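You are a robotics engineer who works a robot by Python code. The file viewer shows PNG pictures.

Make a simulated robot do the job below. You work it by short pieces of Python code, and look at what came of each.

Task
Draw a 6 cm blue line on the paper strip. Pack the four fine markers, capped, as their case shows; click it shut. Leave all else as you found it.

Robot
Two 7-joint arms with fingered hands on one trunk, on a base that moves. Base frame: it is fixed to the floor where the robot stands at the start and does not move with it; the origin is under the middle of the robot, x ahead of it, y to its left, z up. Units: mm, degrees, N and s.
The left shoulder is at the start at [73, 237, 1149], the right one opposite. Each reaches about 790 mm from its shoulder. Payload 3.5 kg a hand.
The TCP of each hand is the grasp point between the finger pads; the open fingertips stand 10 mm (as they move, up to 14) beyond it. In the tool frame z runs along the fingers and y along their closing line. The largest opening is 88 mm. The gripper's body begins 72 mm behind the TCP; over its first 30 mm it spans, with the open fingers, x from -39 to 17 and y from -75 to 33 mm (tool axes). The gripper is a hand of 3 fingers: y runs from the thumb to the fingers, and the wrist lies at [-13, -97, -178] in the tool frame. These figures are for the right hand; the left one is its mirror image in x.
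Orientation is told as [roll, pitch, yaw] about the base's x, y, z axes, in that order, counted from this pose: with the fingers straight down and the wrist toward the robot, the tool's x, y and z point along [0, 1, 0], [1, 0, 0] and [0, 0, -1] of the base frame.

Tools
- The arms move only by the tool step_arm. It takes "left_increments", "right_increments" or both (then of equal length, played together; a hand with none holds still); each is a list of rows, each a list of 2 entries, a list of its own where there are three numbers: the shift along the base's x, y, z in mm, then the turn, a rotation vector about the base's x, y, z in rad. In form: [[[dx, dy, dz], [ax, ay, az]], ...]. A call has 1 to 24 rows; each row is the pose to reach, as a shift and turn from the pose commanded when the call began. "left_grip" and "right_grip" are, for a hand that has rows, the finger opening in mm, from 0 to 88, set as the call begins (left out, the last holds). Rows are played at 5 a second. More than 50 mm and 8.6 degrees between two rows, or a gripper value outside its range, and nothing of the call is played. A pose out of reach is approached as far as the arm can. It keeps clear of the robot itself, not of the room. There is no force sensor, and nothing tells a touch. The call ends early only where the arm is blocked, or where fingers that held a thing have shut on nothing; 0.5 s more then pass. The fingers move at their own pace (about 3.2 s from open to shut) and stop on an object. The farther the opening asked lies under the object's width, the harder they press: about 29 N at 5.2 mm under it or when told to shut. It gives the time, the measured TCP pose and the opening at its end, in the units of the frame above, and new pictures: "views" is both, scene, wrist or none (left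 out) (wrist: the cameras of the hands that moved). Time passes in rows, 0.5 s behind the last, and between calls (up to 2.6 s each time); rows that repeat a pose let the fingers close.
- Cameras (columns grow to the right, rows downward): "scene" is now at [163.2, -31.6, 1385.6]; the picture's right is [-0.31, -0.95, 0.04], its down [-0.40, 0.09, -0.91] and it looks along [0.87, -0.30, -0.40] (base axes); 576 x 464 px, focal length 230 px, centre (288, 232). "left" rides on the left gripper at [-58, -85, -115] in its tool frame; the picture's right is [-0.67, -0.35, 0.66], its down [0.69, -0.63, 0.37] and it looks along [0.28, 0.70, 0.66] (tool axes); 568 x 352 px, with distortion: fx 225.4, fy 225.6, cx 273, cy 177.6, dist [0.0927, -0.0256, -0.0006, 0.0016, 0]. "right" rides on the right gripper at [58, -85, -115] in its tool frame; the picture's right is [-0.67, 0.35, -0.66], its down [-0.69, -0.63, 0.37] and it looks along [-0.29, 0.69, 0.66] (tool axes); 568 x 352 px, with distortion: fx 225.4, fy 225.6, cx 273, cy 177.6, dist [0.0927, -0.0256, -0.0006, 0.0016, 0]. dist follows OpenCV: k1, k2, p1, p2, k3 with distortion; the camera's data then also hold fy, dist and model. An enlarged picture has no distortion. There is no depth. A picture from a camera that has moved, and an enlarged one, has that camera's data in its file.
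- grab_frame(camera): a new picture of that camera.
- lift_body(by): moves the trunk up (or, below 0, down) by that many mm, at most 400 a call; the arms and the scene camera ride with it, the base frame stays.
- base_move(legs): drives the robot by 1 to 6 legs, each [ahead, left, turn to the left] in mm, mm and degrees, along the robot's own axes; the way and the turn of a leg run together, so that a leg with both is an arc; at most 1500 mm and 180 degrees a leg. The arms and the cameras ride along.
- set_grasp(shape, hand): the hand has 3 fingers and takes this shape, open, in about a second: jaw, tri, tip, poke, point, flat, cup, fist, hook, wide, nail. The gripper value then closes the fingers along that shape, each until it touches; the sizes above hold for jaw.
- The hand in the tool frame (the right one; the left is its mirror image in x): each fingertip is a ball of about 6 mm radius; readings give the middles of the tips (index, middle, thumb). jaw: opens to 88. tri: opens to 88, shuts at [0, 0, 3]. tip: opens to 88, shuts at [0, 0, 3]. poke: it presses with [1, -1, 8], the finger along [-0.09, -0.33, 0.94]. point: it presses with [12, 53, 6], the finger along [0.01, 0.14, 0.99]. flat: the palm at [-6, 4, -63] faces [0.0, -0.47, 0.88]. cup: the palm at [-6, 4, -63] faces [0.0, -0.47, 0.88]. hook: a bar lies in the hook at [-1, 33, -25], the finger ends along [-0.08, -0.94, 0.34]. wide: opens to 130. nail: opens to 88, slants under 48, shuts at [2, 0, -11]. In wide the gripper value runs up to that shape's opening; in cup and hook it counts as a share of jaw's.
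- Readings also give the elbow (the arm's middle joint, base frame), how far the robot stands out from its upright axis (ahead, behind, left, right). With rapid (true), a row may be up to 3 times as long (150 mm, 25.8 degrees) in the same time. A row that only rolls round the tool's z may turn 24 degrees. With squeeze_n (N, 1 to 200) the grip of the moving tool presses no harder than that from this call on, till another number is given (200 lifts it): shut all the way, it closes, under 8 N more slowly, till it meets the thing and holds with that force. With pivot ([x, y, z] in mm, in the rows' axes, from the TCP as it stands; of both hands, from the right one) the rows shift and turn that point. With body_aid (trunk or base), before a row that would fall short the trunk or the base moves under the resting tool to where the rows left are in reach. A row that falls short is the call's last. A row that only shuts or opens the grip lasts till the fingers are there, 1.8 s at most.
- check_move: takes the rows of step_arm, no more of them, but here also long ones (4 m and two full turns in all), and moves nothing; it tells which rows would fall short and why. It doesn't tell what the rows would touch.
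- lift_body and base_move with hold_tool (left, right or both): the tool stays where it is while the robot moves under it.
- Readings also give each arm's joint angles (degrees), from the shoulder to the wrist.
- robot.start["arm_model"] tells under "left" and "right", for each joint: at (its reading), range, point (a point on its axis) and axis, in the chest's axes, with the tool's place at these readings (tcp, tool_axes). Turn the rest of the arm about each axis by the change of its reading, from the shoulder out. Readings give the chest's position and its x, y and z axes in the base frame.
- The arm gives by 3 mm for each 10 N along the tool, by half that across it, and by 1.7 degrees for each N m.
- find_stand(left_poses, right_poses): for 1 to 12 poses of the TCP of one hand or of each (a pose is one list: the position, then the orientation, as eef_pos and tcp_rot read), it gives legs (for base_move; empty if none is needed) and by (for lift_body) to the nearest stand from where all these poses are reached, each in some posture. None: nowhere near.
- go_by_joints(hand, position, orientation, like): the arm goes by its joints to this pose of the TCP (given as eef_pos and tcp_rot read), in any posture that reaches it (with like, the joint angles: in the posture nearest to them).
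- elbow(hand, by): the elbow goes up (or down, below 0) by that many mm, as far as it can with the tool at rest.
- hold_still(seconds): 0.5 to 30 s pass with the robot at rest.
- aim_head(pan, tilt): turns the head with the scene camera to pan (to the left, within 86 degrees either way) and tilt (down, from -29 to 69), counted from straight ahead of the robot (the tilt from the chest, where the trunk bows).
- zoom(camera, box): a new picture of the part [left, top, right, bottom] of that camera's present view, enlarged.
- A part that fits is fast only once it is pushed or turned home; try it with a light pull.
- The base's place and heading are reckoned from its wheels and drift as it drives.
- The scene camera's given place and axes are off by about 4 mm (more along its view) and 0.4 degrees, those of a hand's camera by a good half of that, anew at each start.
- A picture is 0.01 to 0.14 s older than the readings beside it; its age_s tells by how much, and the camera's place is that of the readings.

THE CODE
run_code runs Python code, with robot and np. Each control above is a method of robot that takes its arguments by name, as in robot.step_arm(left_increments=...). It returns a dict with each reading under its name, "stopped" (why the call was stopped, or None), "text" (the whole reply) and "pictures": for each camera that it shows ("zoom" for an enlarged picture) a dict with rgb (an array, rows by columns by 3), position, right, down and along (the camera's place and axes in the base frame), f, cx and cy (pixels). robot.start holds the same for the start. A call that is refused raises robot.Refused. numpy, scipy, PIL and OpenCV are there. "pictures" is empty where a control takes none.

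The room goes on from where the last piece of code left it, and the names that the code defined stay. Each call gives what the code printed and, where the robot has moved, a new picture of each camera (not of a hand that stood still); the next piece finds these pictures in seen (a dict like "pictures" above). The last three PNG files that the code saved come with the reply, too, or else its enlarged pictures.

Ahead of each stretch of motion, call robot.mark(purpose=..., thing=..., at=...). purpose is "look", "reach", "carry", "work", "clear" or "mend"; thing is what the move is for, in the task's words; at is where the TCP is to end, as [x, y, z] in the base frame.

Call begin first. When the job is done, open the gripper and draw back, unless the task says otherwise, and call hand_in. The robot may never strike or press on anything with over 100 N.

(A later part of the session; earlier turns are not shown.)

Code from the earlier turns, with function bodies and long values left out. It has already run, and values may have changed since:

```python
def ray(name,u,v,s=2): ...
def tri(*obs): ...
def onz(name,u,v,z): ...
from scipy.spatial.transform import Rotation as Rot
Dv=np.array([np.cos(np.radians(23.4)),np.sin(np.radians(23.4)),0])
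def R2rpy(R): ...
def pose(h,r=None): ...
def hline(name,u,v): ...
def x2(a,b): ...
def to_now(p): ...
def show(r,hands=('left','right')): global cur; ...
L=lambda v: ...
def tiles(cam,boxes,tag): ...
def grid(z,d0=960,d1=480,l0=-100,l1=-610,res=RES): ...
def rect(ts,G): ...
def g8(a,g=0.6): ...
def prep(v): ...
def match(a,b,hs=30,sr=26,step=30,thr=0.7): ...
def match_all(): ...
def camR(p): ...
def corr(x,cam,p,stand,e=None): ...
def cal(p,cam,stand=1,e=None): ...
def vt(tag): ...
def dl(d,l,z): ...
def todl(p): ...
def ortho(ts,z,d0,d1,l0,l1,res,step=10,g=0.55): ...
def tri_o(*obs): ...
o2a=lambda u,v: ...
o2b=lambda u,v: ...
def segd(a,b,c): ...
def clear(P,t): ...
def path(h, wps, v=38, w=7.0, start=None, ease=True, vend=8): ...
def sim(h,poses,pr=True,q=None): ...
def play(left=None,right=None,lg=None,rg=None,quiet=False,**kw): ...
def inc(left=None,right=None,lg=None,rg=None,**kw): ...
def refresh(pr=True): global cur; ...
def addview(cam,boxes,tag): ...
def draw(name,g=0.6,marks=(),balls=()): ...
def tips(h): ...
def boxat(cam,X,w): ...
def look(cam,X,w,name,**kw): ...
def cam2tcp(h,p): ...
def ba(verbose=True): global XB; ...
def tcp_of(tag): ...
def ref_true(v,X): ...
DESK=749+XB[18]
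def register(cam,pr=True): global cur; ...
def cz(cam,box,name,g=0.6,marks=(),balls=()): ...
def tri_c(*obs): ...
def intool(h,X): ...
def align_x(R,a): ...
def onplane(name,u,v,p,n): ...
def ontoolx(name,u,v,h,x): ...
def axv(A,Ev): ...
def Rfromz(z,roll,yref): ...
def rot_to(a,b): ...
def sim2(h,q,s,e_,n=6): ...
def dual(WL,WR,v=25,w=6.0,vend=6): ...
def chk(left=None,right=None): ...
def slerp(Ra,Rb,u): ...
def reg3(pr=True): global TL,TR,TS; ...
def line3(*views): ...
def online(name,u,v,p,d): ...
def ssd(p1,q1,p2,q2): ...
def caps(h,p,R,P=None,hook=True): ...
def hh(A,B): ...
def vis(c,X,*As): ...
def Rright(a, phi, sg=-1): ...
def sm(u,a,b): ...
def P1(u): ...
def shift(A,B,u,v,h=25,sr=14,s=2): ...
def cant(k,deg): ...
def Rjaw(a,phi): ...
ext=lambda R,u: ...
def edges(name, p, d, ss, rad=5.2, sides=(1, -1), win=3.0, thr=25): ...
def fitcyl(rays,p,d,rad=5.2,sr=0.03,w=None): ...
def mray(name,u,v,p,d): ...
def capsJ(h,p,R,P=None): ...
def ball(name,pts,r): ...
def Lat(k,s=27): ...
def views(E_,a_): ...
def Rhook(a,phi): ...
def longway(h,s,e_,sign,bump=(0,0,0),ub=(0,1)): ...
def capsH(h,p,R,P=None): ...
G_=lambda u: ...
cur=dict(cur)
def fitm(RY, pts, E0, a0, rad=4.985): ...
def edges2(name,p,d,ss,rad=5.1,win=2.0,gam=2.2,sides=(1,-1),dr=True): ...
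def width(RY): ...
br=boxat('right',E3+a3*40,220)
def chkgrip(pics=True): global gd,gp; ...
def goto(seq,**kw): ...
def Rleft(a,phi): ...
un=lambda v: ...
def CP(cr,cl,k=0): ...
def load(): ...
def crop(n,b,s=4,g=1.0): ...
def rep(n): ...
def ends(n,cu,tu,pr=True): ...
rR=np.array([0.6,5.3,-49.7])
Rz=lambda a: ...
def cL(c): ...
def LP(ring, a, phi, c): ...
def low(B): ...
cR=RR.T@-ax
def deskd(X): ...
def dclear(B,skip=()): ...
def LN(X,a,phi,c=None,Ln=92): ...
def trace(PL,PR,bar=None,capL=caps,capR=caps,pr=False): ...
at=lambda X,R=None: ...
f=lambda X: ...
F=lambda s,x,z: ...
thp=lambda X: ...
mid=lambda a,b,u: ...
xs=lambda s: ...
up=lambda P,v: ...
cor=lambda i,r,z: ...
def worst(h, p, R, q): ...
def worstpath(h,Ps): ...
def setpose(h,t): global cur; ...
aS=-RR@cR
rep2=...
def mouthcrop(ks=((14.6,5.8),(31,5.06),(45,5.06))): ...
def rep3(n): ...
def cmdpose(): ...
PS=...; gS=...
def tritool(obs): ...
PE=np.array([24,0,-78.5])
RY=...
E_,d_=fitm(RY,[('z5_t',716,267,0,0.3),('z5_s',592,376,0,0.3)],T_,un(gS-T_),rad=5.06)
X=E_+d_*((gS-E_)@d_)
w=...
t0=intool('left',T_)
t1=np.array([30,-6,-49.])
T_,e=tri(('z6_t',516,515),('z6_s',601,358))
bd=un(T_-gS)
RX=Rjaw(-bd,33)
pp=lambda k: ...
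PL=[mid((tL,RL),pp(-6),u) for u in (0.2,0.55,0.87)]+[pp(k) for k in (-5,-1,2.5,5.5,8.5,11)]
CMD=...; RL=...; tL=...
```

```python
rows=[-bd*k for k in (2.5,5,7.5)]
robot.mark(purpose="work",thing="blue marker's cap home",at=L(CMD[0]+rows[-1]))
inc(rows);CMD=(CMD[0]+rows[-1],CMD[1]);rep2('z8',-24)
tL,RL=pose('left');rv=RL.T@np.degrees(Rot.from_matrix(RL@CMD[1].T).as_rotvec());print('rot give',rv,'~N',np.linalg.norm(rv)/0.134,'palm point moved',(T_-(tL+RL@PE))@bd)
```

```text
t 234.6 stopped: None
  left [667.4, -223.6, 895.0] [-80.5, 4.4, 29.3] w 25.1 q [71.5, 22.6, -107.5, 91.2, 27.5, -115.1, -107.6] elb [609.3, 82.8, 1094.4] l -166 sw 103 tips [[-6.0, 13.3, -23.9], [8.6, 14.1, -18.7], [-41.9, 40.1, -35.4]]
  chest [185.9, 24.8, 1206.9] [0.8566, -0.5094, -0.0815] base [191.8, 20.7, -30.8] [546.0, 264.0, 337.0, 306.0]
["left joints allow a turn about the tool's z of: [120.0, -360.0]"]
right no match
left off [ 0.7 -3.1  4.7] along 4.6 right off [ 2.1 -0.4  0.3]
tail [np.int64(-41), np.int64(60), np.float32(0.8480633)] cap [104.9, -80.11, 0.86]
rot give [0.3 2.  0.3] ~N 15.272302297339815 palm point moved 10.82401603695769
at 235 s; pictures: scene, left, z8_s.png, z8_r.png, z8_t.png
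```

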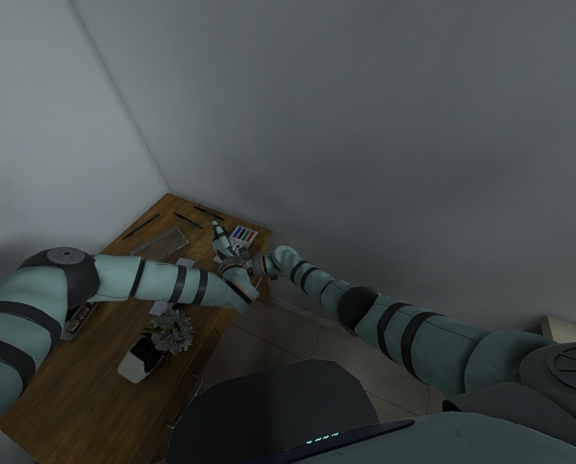

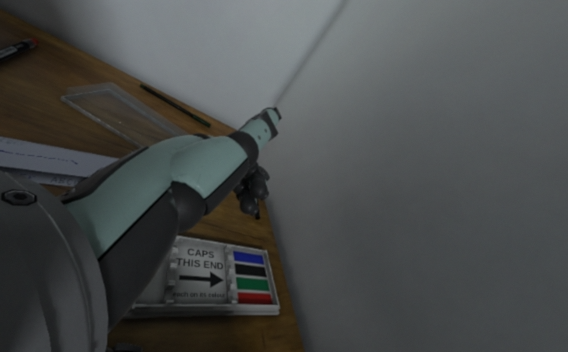

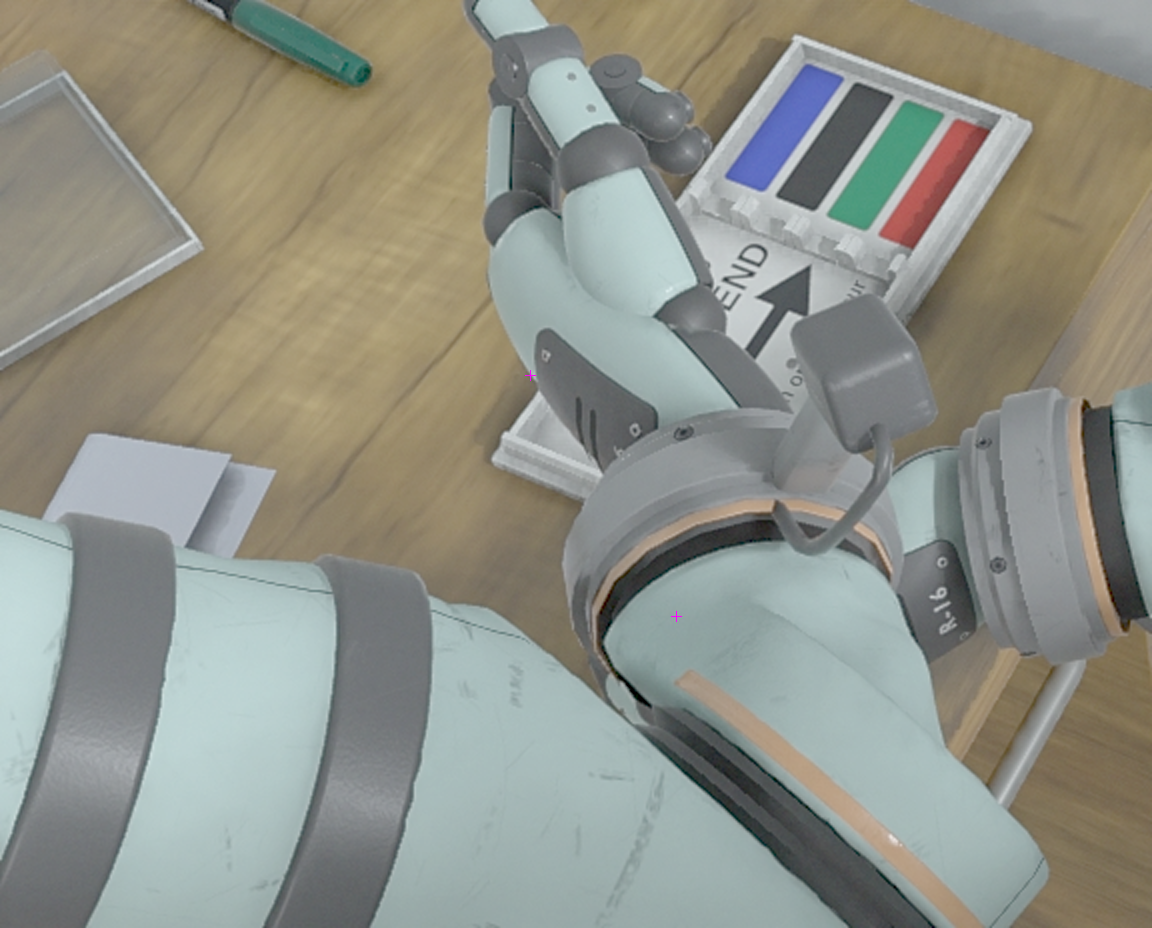

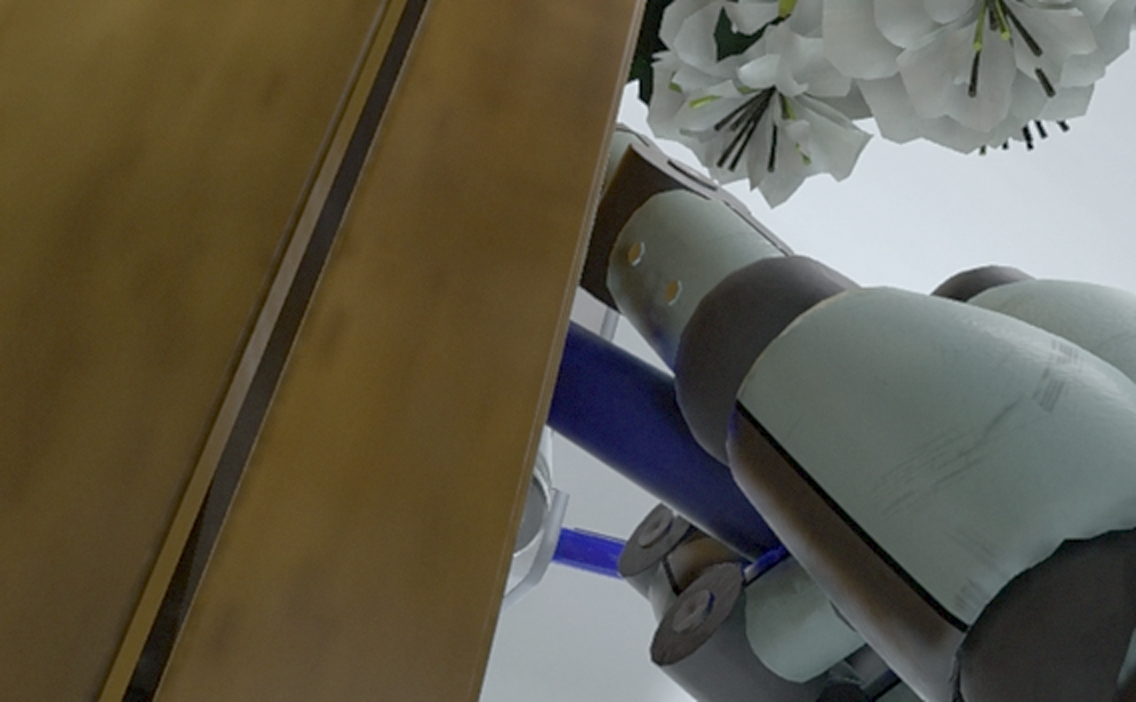

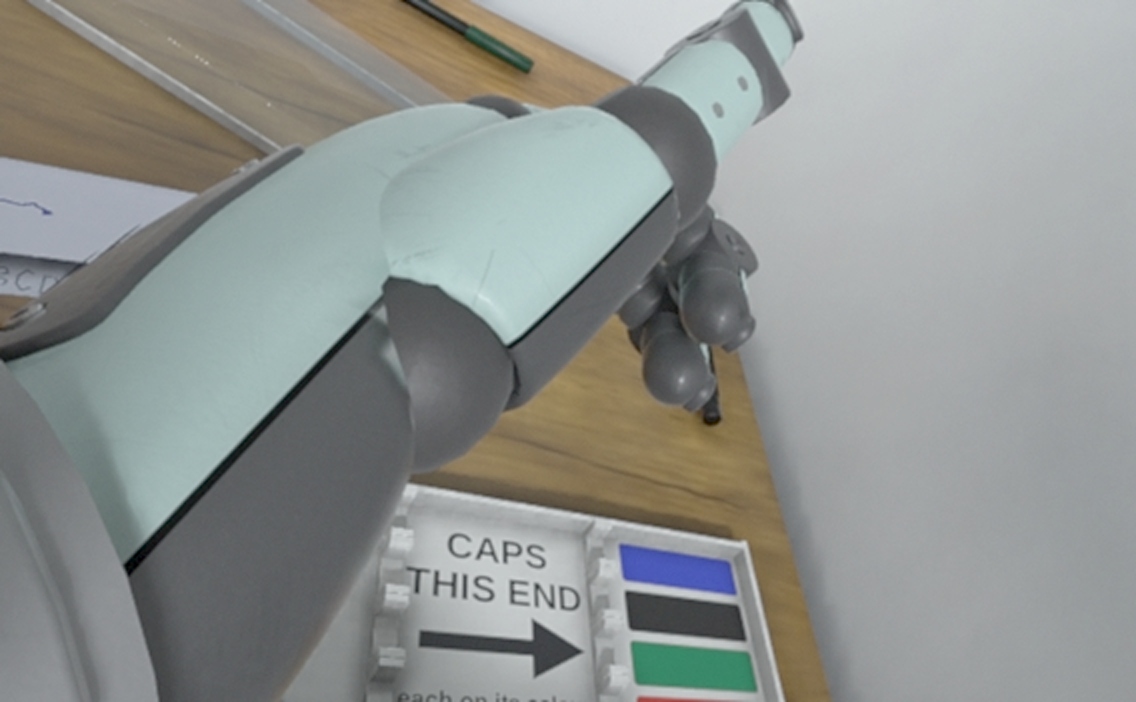

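```python
rows=[-bd*k for k in (2.5,5,7)]
robot.mark(purpose="work",thing="blue marker's cap home",at=L(CMD[0]+rows[-1]))
inc(rows);CMD=(CMD[0]+rows[-1],CMD[1]);rep2('z9',-24)
tL,RL=pose('left');rv=RL.T@np.degrees(Rot.from_matrix(RL@CMD[1].T).as_rotvec());print('rot give',rv,'~N',np.linalg.norm(rv)/0.134,'palm point moved',(T_-(tL+RL@PE))@bd)
```

```text
t 235.6 stopped: None
  left [666.5, -224.9, 892.7] [-78.4, 4.1, 29.1] w 25.1 q [72.0, 22.6, -107.7, 91.4, 28.5, -114.1, -109.3] elb [607.6, 81.9, 1096.7] l -166 sw 104 tips [[-6.0, 13.3, -23.9], [8.6, 14.1, -18.7], [-41.9, 40.1, -35.4]]
  chest [184.8, 24.6, 1206.8] [0.8567, -0.5095, -0.0804] base [191.8, 20.7, -30.8] [545.0, 264.0, 336.0, 307.0]
["left joints allow a turn about the tool's z of: [120.0, -360.0]"]
right no match
left off [-0.  -3.5  8.5] along 8.1 right off [ 2.2 -0.3  1.5]
tail [np.int64(-41), np.int64(60), np.float32(0.8482118)] cap [103.08, -77.95, 0.86]
rot give [0.3 3.9 0.6] ~N 29.223952576250674 palm point moved 11.513448488311136
at 236 s; pictures: scene, left, z9_s.png, z9_r.png, z9_t.png
```

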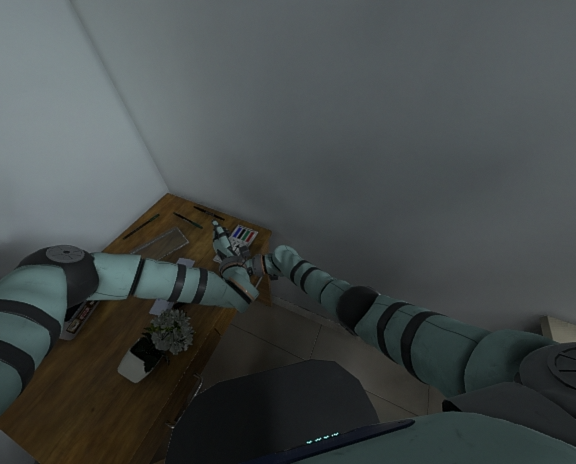

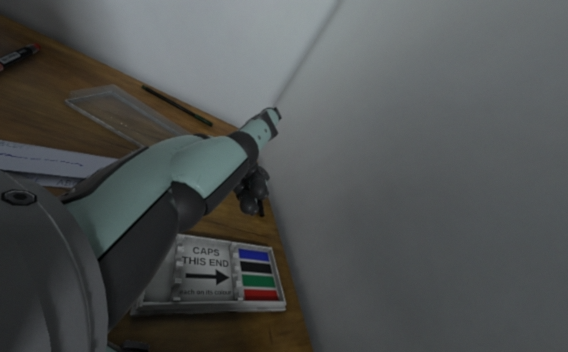

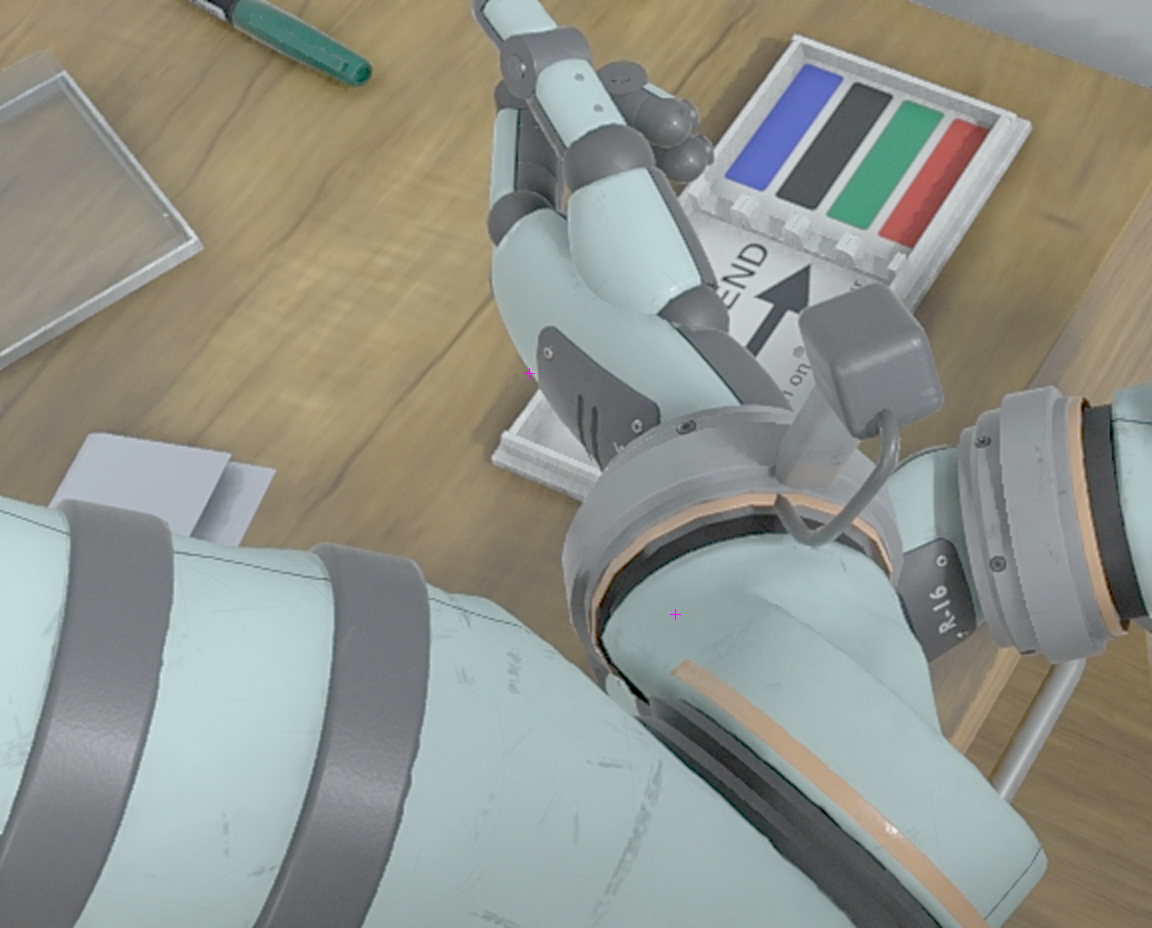

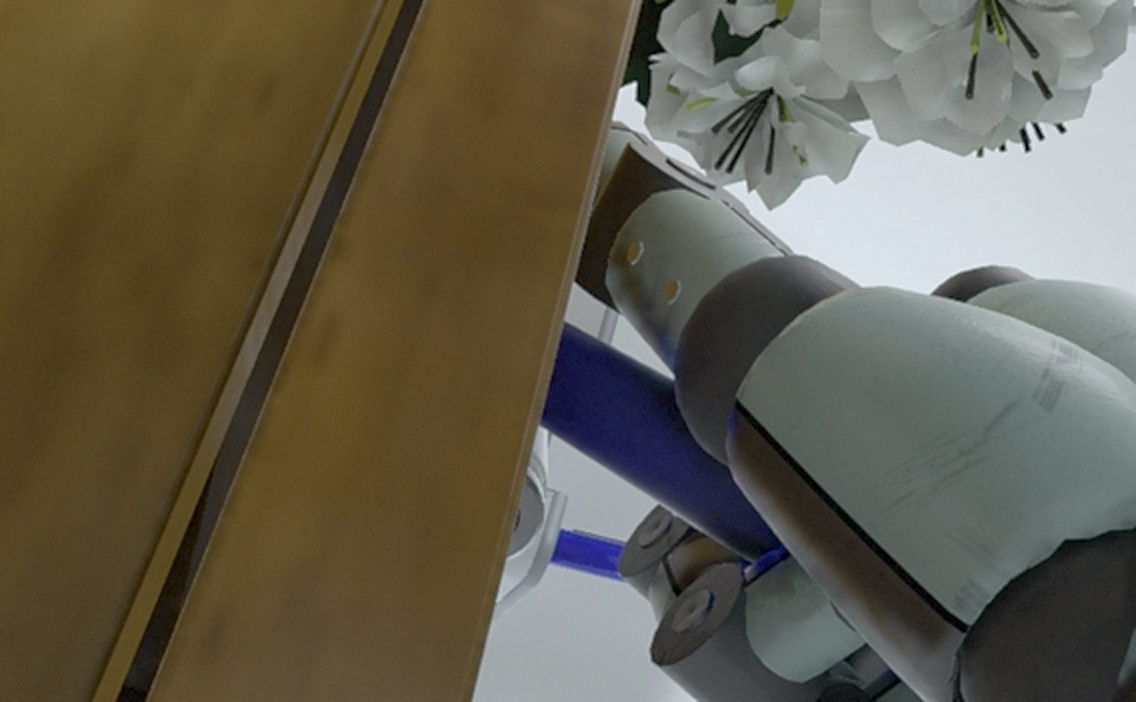

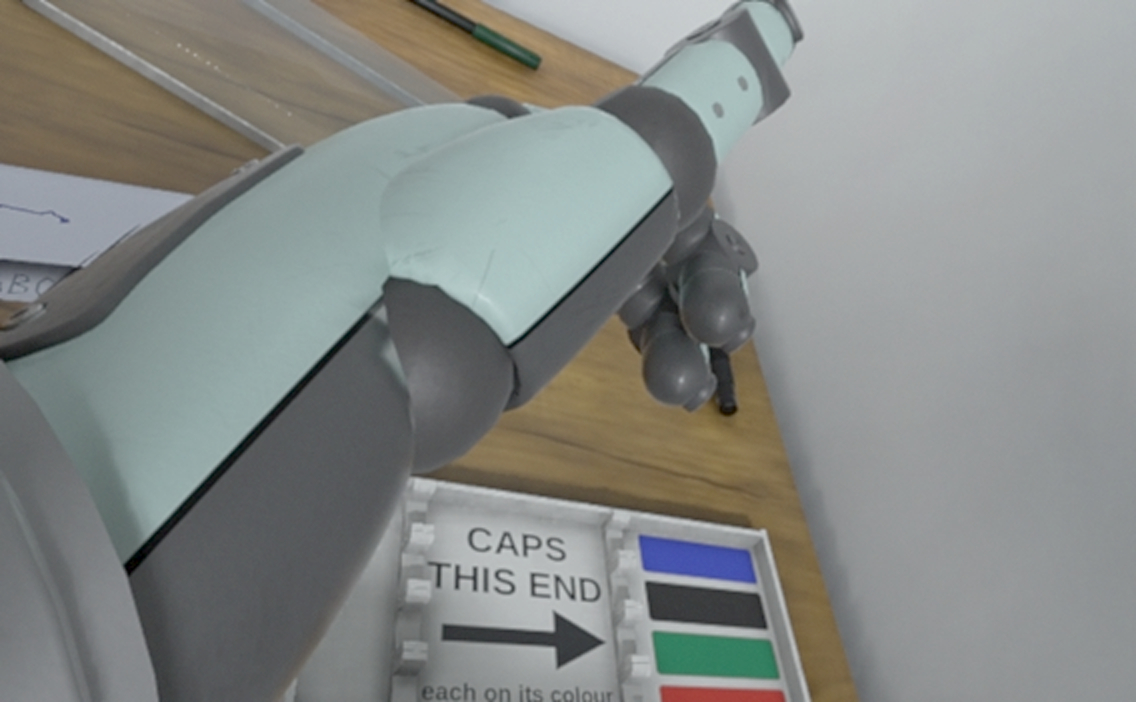

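```python
cmdpose()
E1=(T_-RX@np.array([30,-8,-25.]),RX)
PL=[pp(k) for k in (20,11,2,-4)]+[mid(pp(-5),E1,u) for u in (0.2,0.55,0.87,1)]
A,B=trace(PL,[]);worstpath('left',PL[-2:])
if chk(PL):
    robot.mark(purpose="clear",thing="blue marker's tail",at=L(PL[-1][0]))
    play(PL);CMD=PL[-1];rep2('za',-24);draw('za_r',0.45)
```

```text
8 rows; min [mL mR flowers hh bar deskL deskR elbR sw] [38.0, 10.0, 66.0, 29.0, 0.0, 107.0, -4.0, -351.0, 99.0] end [  68.   31. -105.  105.   27. -126. -104.] [  41.   -2.  -26.   32.  133.  -70. -162.]
left [(100, 30, -124, (15, 40)), (99, 30, -126, (19, 39))]
['every row is in reach']
t 237.5 stopped: None
  left [651.6, -174.0, 922.1] [-82.6, 4.7, 29.4] w 25.1 q [68.4, 31.3, -105.6, 106.4, 27.5, -127.4, -103.1] elb [622.7, 130.4, 1095.1] l -128 sw 99 tips [[-6.0, 13.3, -23.9], [8.6, 14.1, -18.7], [-41.9, 40.1, -35.4]]
  chest [187.0, 25.0, 1206.3] [0.8565, -0.5094, -0.0825] base [191.7, 20.7, -30.8] [507.0, 264.0, 384.0, 305.0]
["left joints allow a turn about the tool's z of: [120.0, -360.0]"]
right no match
left off [-0.5 -0.1  1.2] along 1.0 right off [ 3.9 -1.   1.3]
tail [np.int64(-40), np.int64(60), np.float32(0.84388316)] cap [102.01, -77.05, 0.86]
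at 238 s; pictures: scene, left, za_s.png, za_t.png, za_r.png
```

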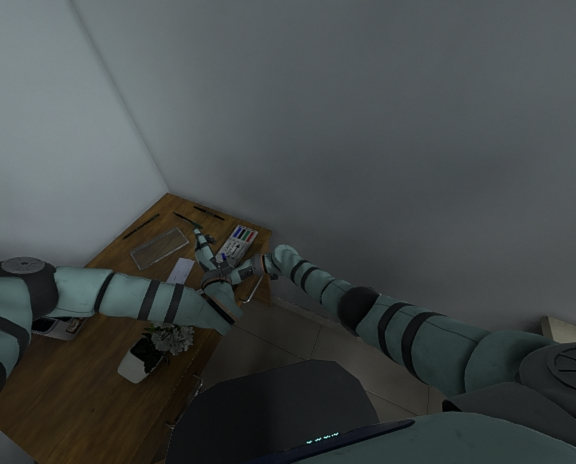

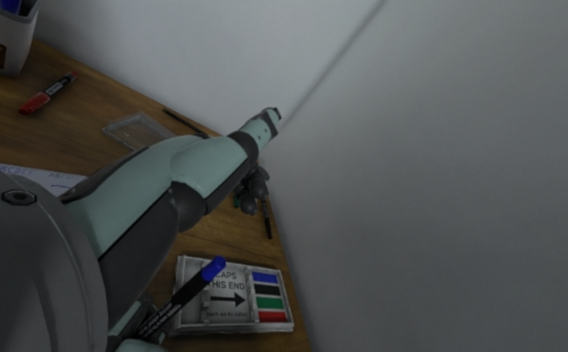

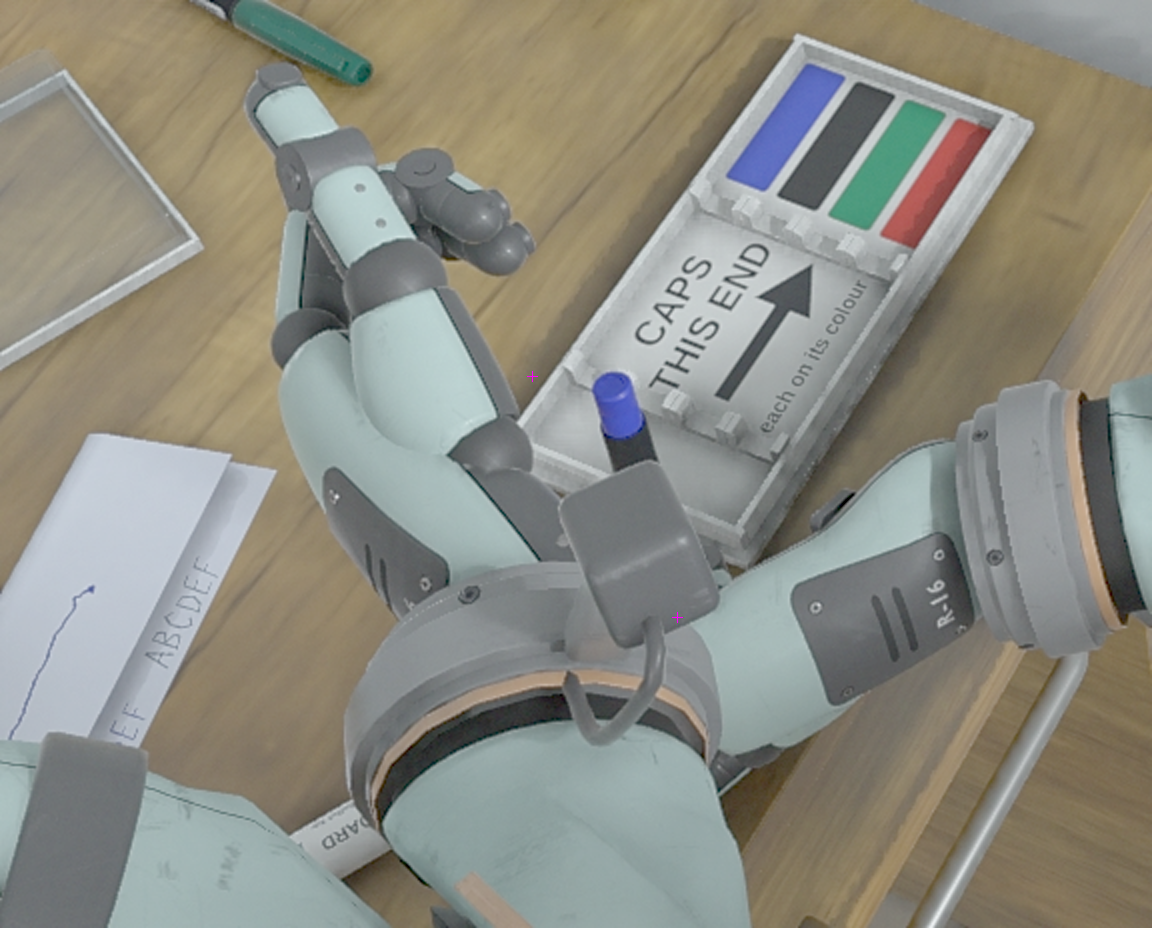

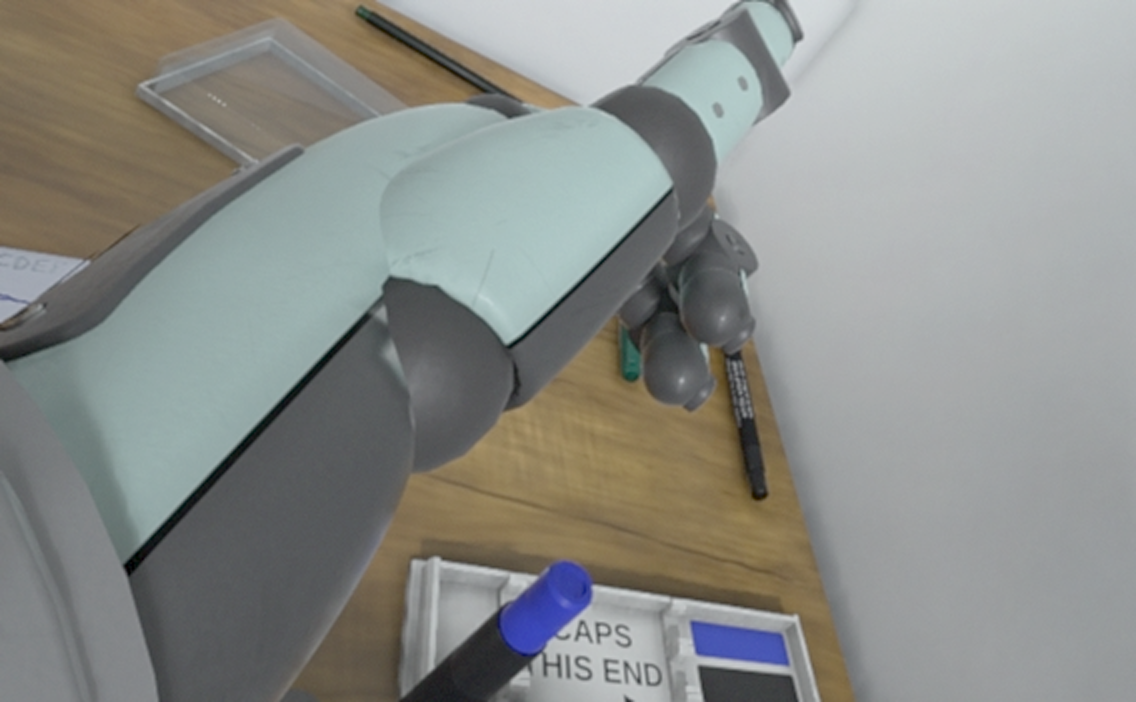

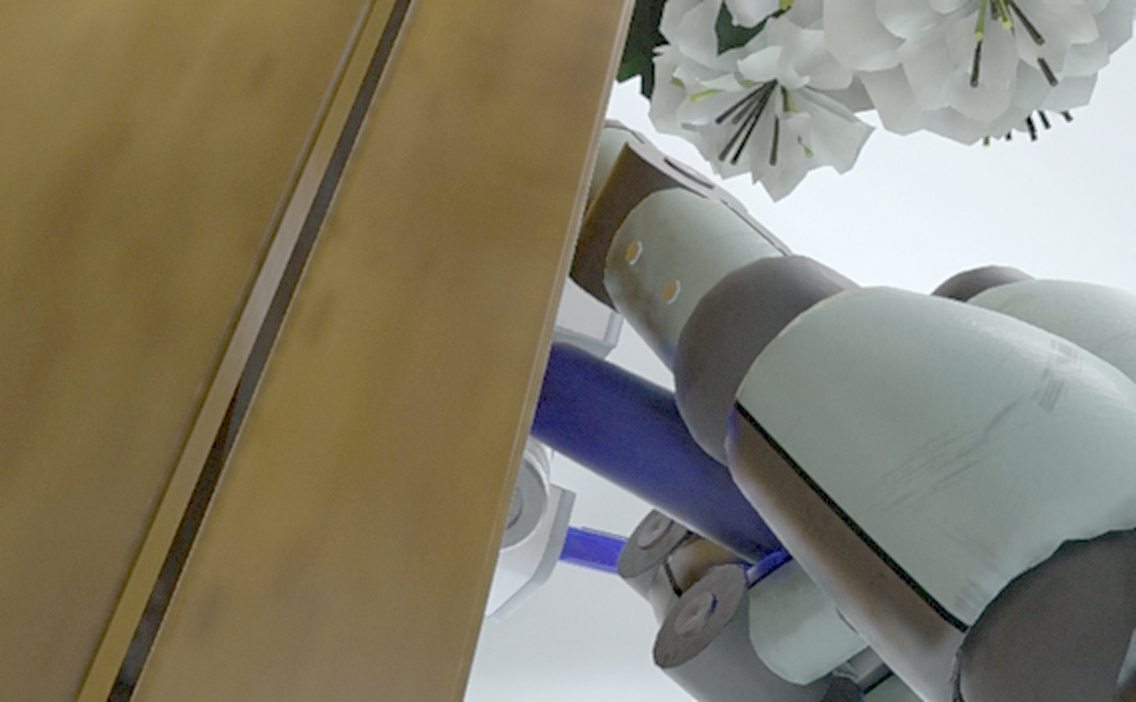

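```python
tL,RL=pose('left')
T_,e=tri(('za_t',569,584),('za_s',612,389));bd=un(T_-gS);print('tail',T_,e,'from ring',np.linalg.norm(T_-gS),'length to desk',(T_[2]-DESK-0.5)/bd[2],'tilt',np.degrees(np.arccos(bd[2])),intool('left',T_))
look('left',gS+bd*20,95,'za_m',g=0.4)
```

```text
tail [ 621.3 -149.4  893.9] [0.1 0.1] from ring 105.63728061885291 length to desk 144.37767342461368 tilt 5.3595357125073555 [ 34.  -12.4 -29.9]
at 238 s; pictures: za_m.png
```

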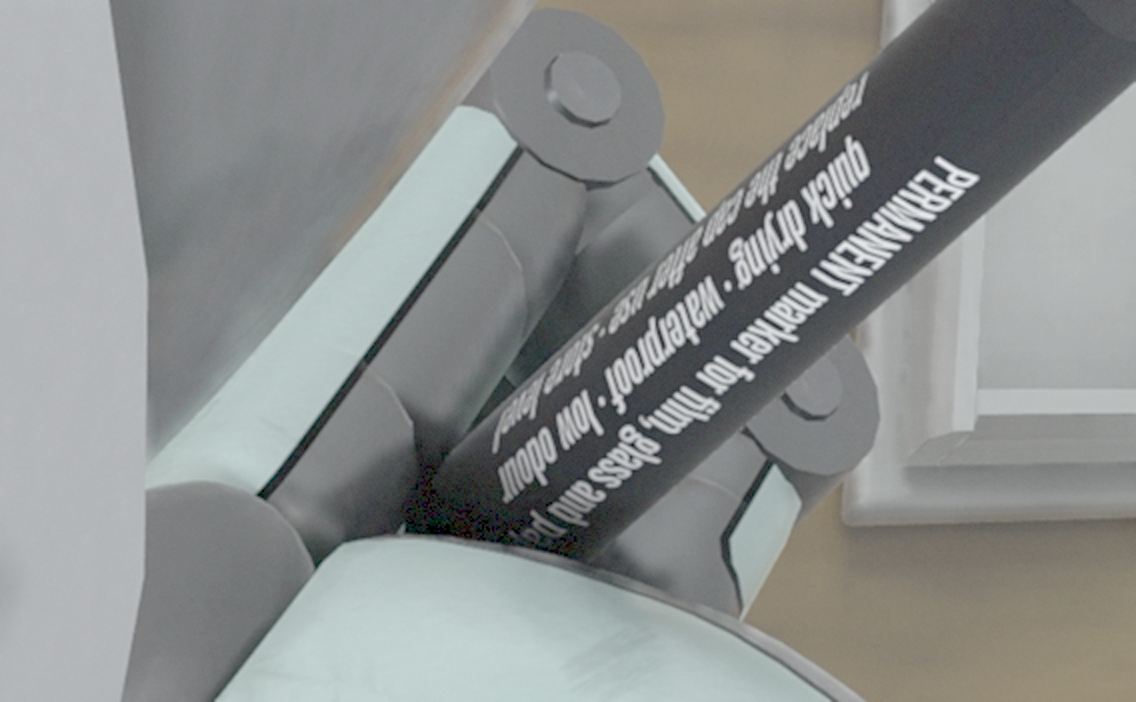

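```python
setpose('right',PS[0]);cur['right_tcp_rot']=L(R2rpy(PS[1]));PLc=pose('left')
lift=np.array([0,0,72.])+Dv*12;RJ=Rjaw(-bd,33);G_=T_+lift-bd*43;PJ=(G_-RJ@np.array([0,-0.5,2.8]),RJ);PU=up(PS,lift)
PL,PR=dual([mid(PLc,PJ,.7),PJ,PJ],[up(PS,lift*.1),up(PS,lift*.55),PU],v=18,w=5,vend=4)
A,B=trace(PL,PR,capL=capsJ);worstpath('left',PL[-2:])
print([np.round(l[1].T@(T_+r[0]-PS[0]-l[0])).tolist() for l,r in zip(PL,PR)])
if chk(PL,PR):
    robot.mark(purpose="reach",thing="blue marker",at=L(PJ[0]))
    r=robot.set_grasp(shape='jaw',hand='left');show(r,['left']);setpose('left',PLc[0]);cur['left_tcp_rot']=L(R2rpy(PLc[1]));setpose('right',PS[0]);cur['right_tcp_rot']=L(R2rpy(PS[1]))
    play(PL,PR,lg=34);reg3()
    tL,RL=pose('left');tR,RR=pose('right');print(tL-PJ[0],tR-PU[0])
    look('left',G_,200,'ha_l',marks=[T_+lift,G_],g=0.45);look('scene',G_-bd*20,96,'ha_s',marks=[T_+lift,G_],g=0.45);cz('right',br,'ha_r',g=0.5)
```

```text
8 rows; min [mL mR flowers hh bar deskL deskR elbR sw] [27.0, 11.0, 54.0, 17.0, 0.0, 134.0, -2.0, -366.0, 94.0] end [  63.   33. -106.  111.   24. -137. -100.] [  37.    5.  -33.   58.  125.  -61. -143.]
left [(94, 33, -136, (31, 58)), (94, 33, -136, (31, 58))]
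[[32.0, -12.0, -25.0], [27.0, -11.0, -15.0], [18.0, -9.0, -3.0], [0.0, -6.0, 2.0], [-17.0, -4.0, 5.0], [-31.0, -2.0, 4.0], [-39.0, -1.0, 3.0], [-43.0, -0.0, 3.0]]
['every row is in reach']
t 238.4 stopped: None
  left [651.6, -174.2, 922.0] [-82.7, 4.8, 29.4] w 81.0 q [68.4, 31.2, -105.6, 106.3, 27.5, -127.4, -103.1] elb [622.7, 130.4, 1095.1] l -128 sw 99 tips [[-5.0, 48.2, 2.6], [8.6, 46.4, 3.3], [-4.1, -45.2, 2.8]]
  chest [187.0, 24.9, 1206.3] [0.8566, -0.5094, -0.0825] base [191.7, 20.7, -30.8] [533.0, 264.0, 383.0, 305.0]
t 240.7 stopped: None
  left [629.7, -142.4, 922.8] [-85.2, 2.4, 29.2] w 33.6 q [62.4, 33.5, -105.3, 111.3, 23.9, -136.7, -100.5] elb [622.0, 159.2, 1072.3] l -101 sw 93 tips [[-5.2, 22.8, 2.5], [9.2, 22.4, 3.0], [0.5, -24.1, 3.5]]
  right [672.5, -128.1, 841.8] [-68.2, -14.5, 104.6] w 0.0 q [37.4, 5.2, -33.5, 58.2, 125.3, -59.7, -143.2] elb [261.4, -290.0, 961.3] l -370 sw 28 tips [[6.9, -1.8, -55.6], [-7.7, -1.7, -56.3], [35.9, 42.0, -36.3]]
  chest [187.1, 25.0, 1206.1] [0.8565, -0.5094, -0.0826] base [191.7, 20.7, -30.8] [507.0, 264.0, 405.0, 305.0]
["left joints allow a turn about the tool's z of: [120.0, -360.0]", "right joints allow a turn about the tool's z of: [60.0, -120.0]"]
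left no match
right reg n 29 e [-0.22 -0.07  0.08  0.09 -0.    0.02] res 0.09
  tcp [ 671.6 -127.2  842.4] dl [ 565.8 -383.4  842.4] [-68.2 -14.6 104.7]
scene reg n 1070 e [-0.35  0.38  0.41 -0.01  0.   -0.01] res 0.05
[ 1.5 -2.8 -0.5] [2.2 0.5 0.4]
at 241 s; pictures: scene, right, left, ha_l.png, ha_s.png, ha_r.png
```

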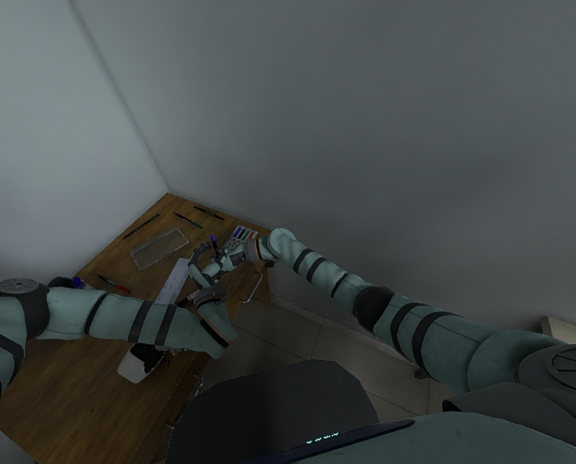

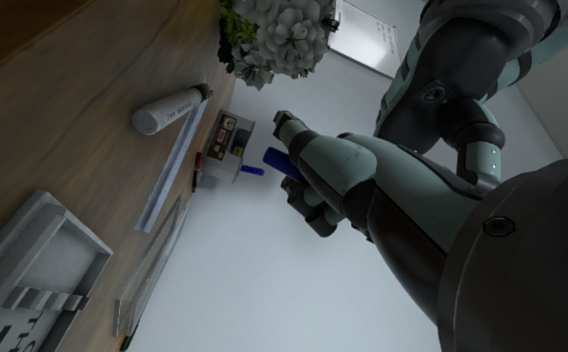

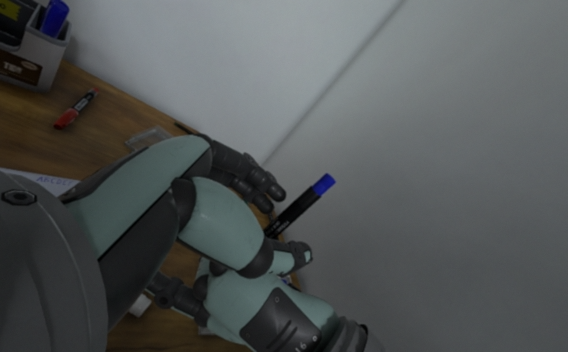

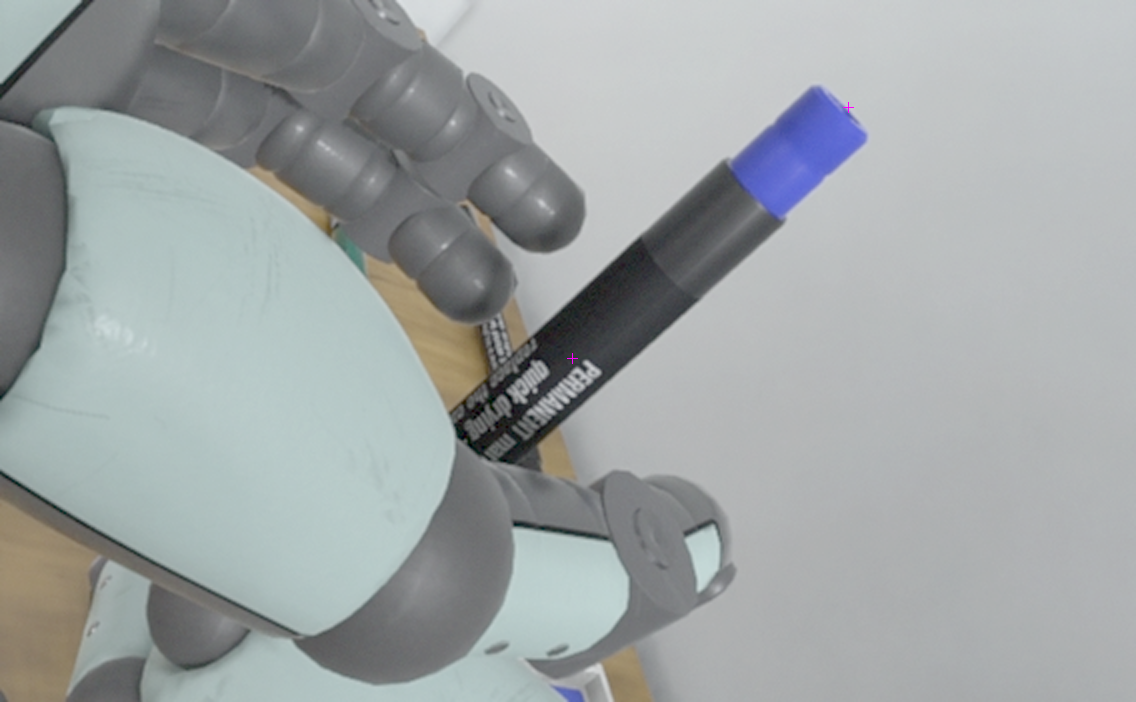

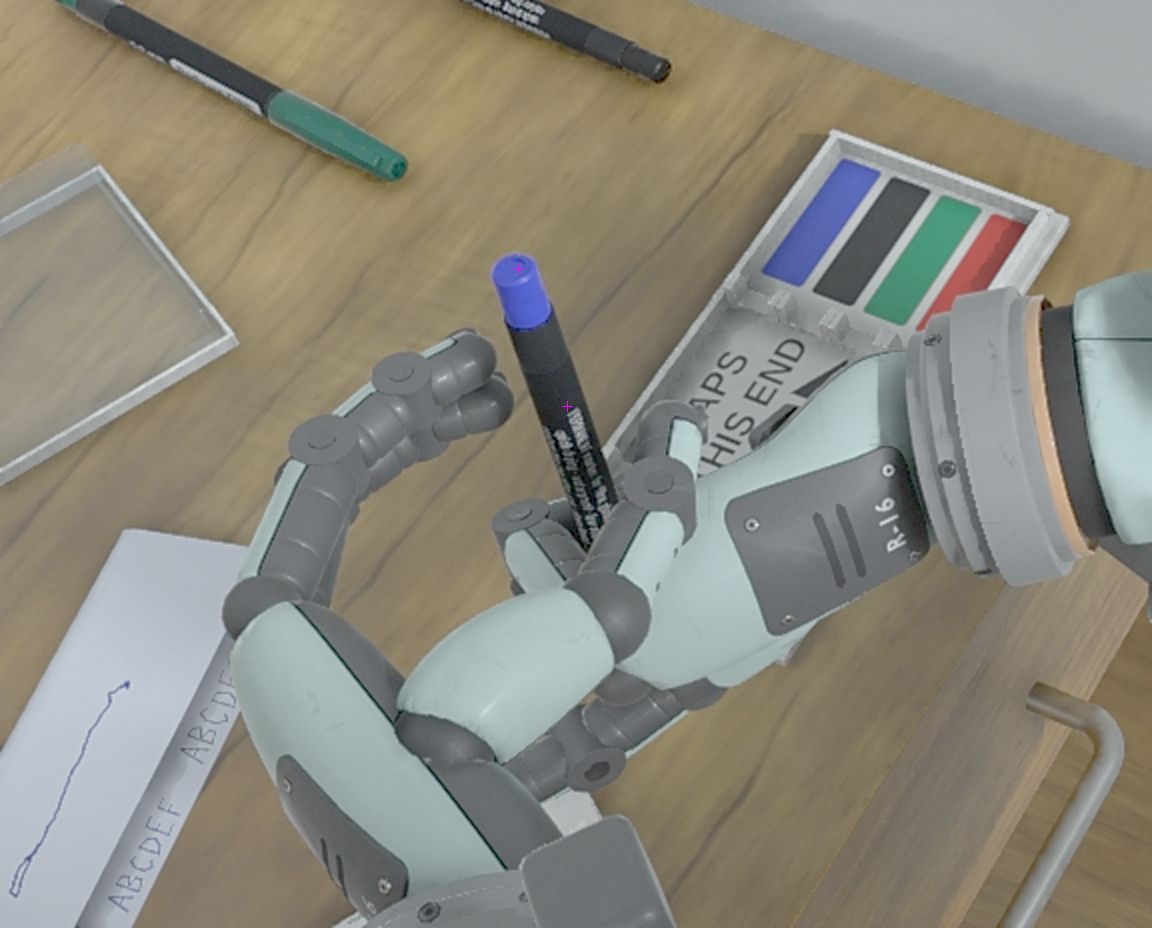

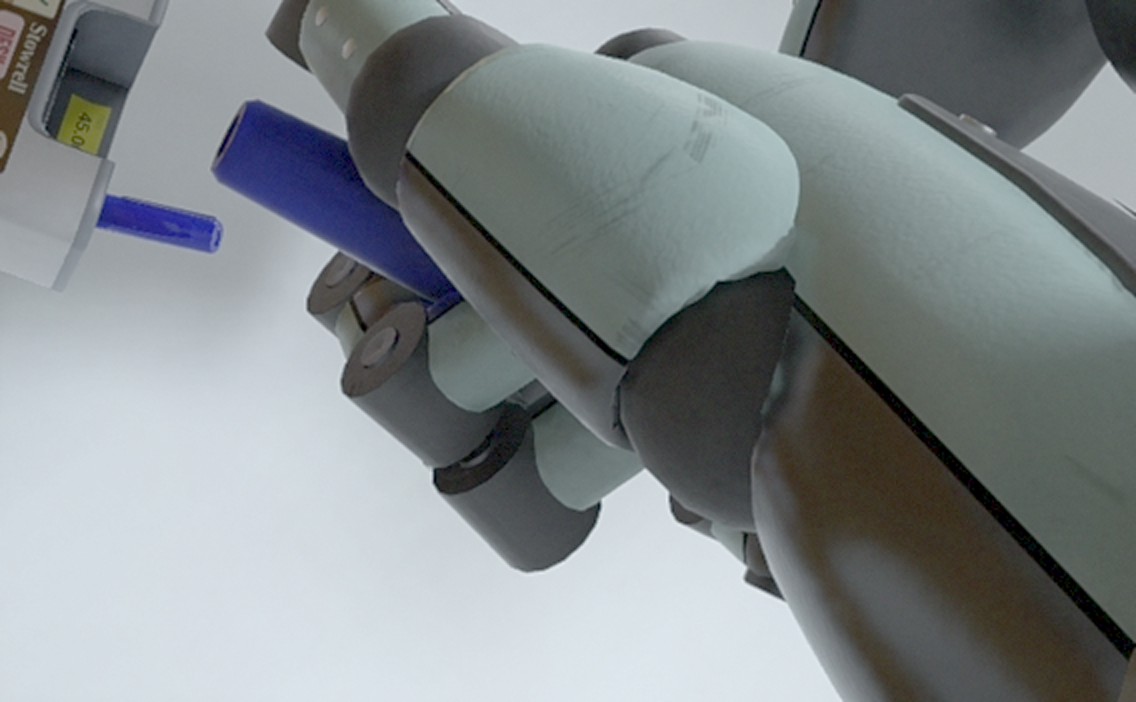

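```python
Tn=onz('ha_s',516,271,(T_+lift)[2]);print('tail in commanded frame',RJ.T@(Tn-PJ[0]))
RY=edges2('ha_l',Tn+(tL-PJ[0]),-bd,np.arange(14,44,1.),rad=5.06,win=2.5)
E_,d_=fitm(RY,[('ha_l',843,110,0,0.3)],Tn+(tL-PJ[0]),-bd,rad=5.06);print(intool('left',E_),RL.T@d_*100,'at x=0',intool('left',E_+d_*43))
c,d=ray('ha_l',843,110);w=RJ.T@(Tn-PJ[0])-intool('left',c);d=RL.T@d;print('miss',w-d*(w@d),'ray',d*100)
draw('ha_s',0.45,balls=[(PJ[0]+RJ@np.array(t),6.5) for t in cur['left_fingertips']])
En=online('ha_r',229,136,tR+RR@rR,bd);print('cap end from ring',(tR+RR@rR-En)@bd,'length',(Tn[2]-En[2])/bd[2])
```

```text
tail in commanded frame [-42.9  -0.3   2. ]
res 0.21 [np.float64(0.02)]
[-41.7   4.3   6.2] [ 98.5  -9.8 -14.4] at x=0 [ 0.6  0.1 -0.1]
miss [-0.6 -1.   0.8] ray [11.  58.5 80.3]
cap end from ring 37.77369318246724 length 143.11416587585873
at 241 s; pictures: ha_l.png, ha_s.png
```

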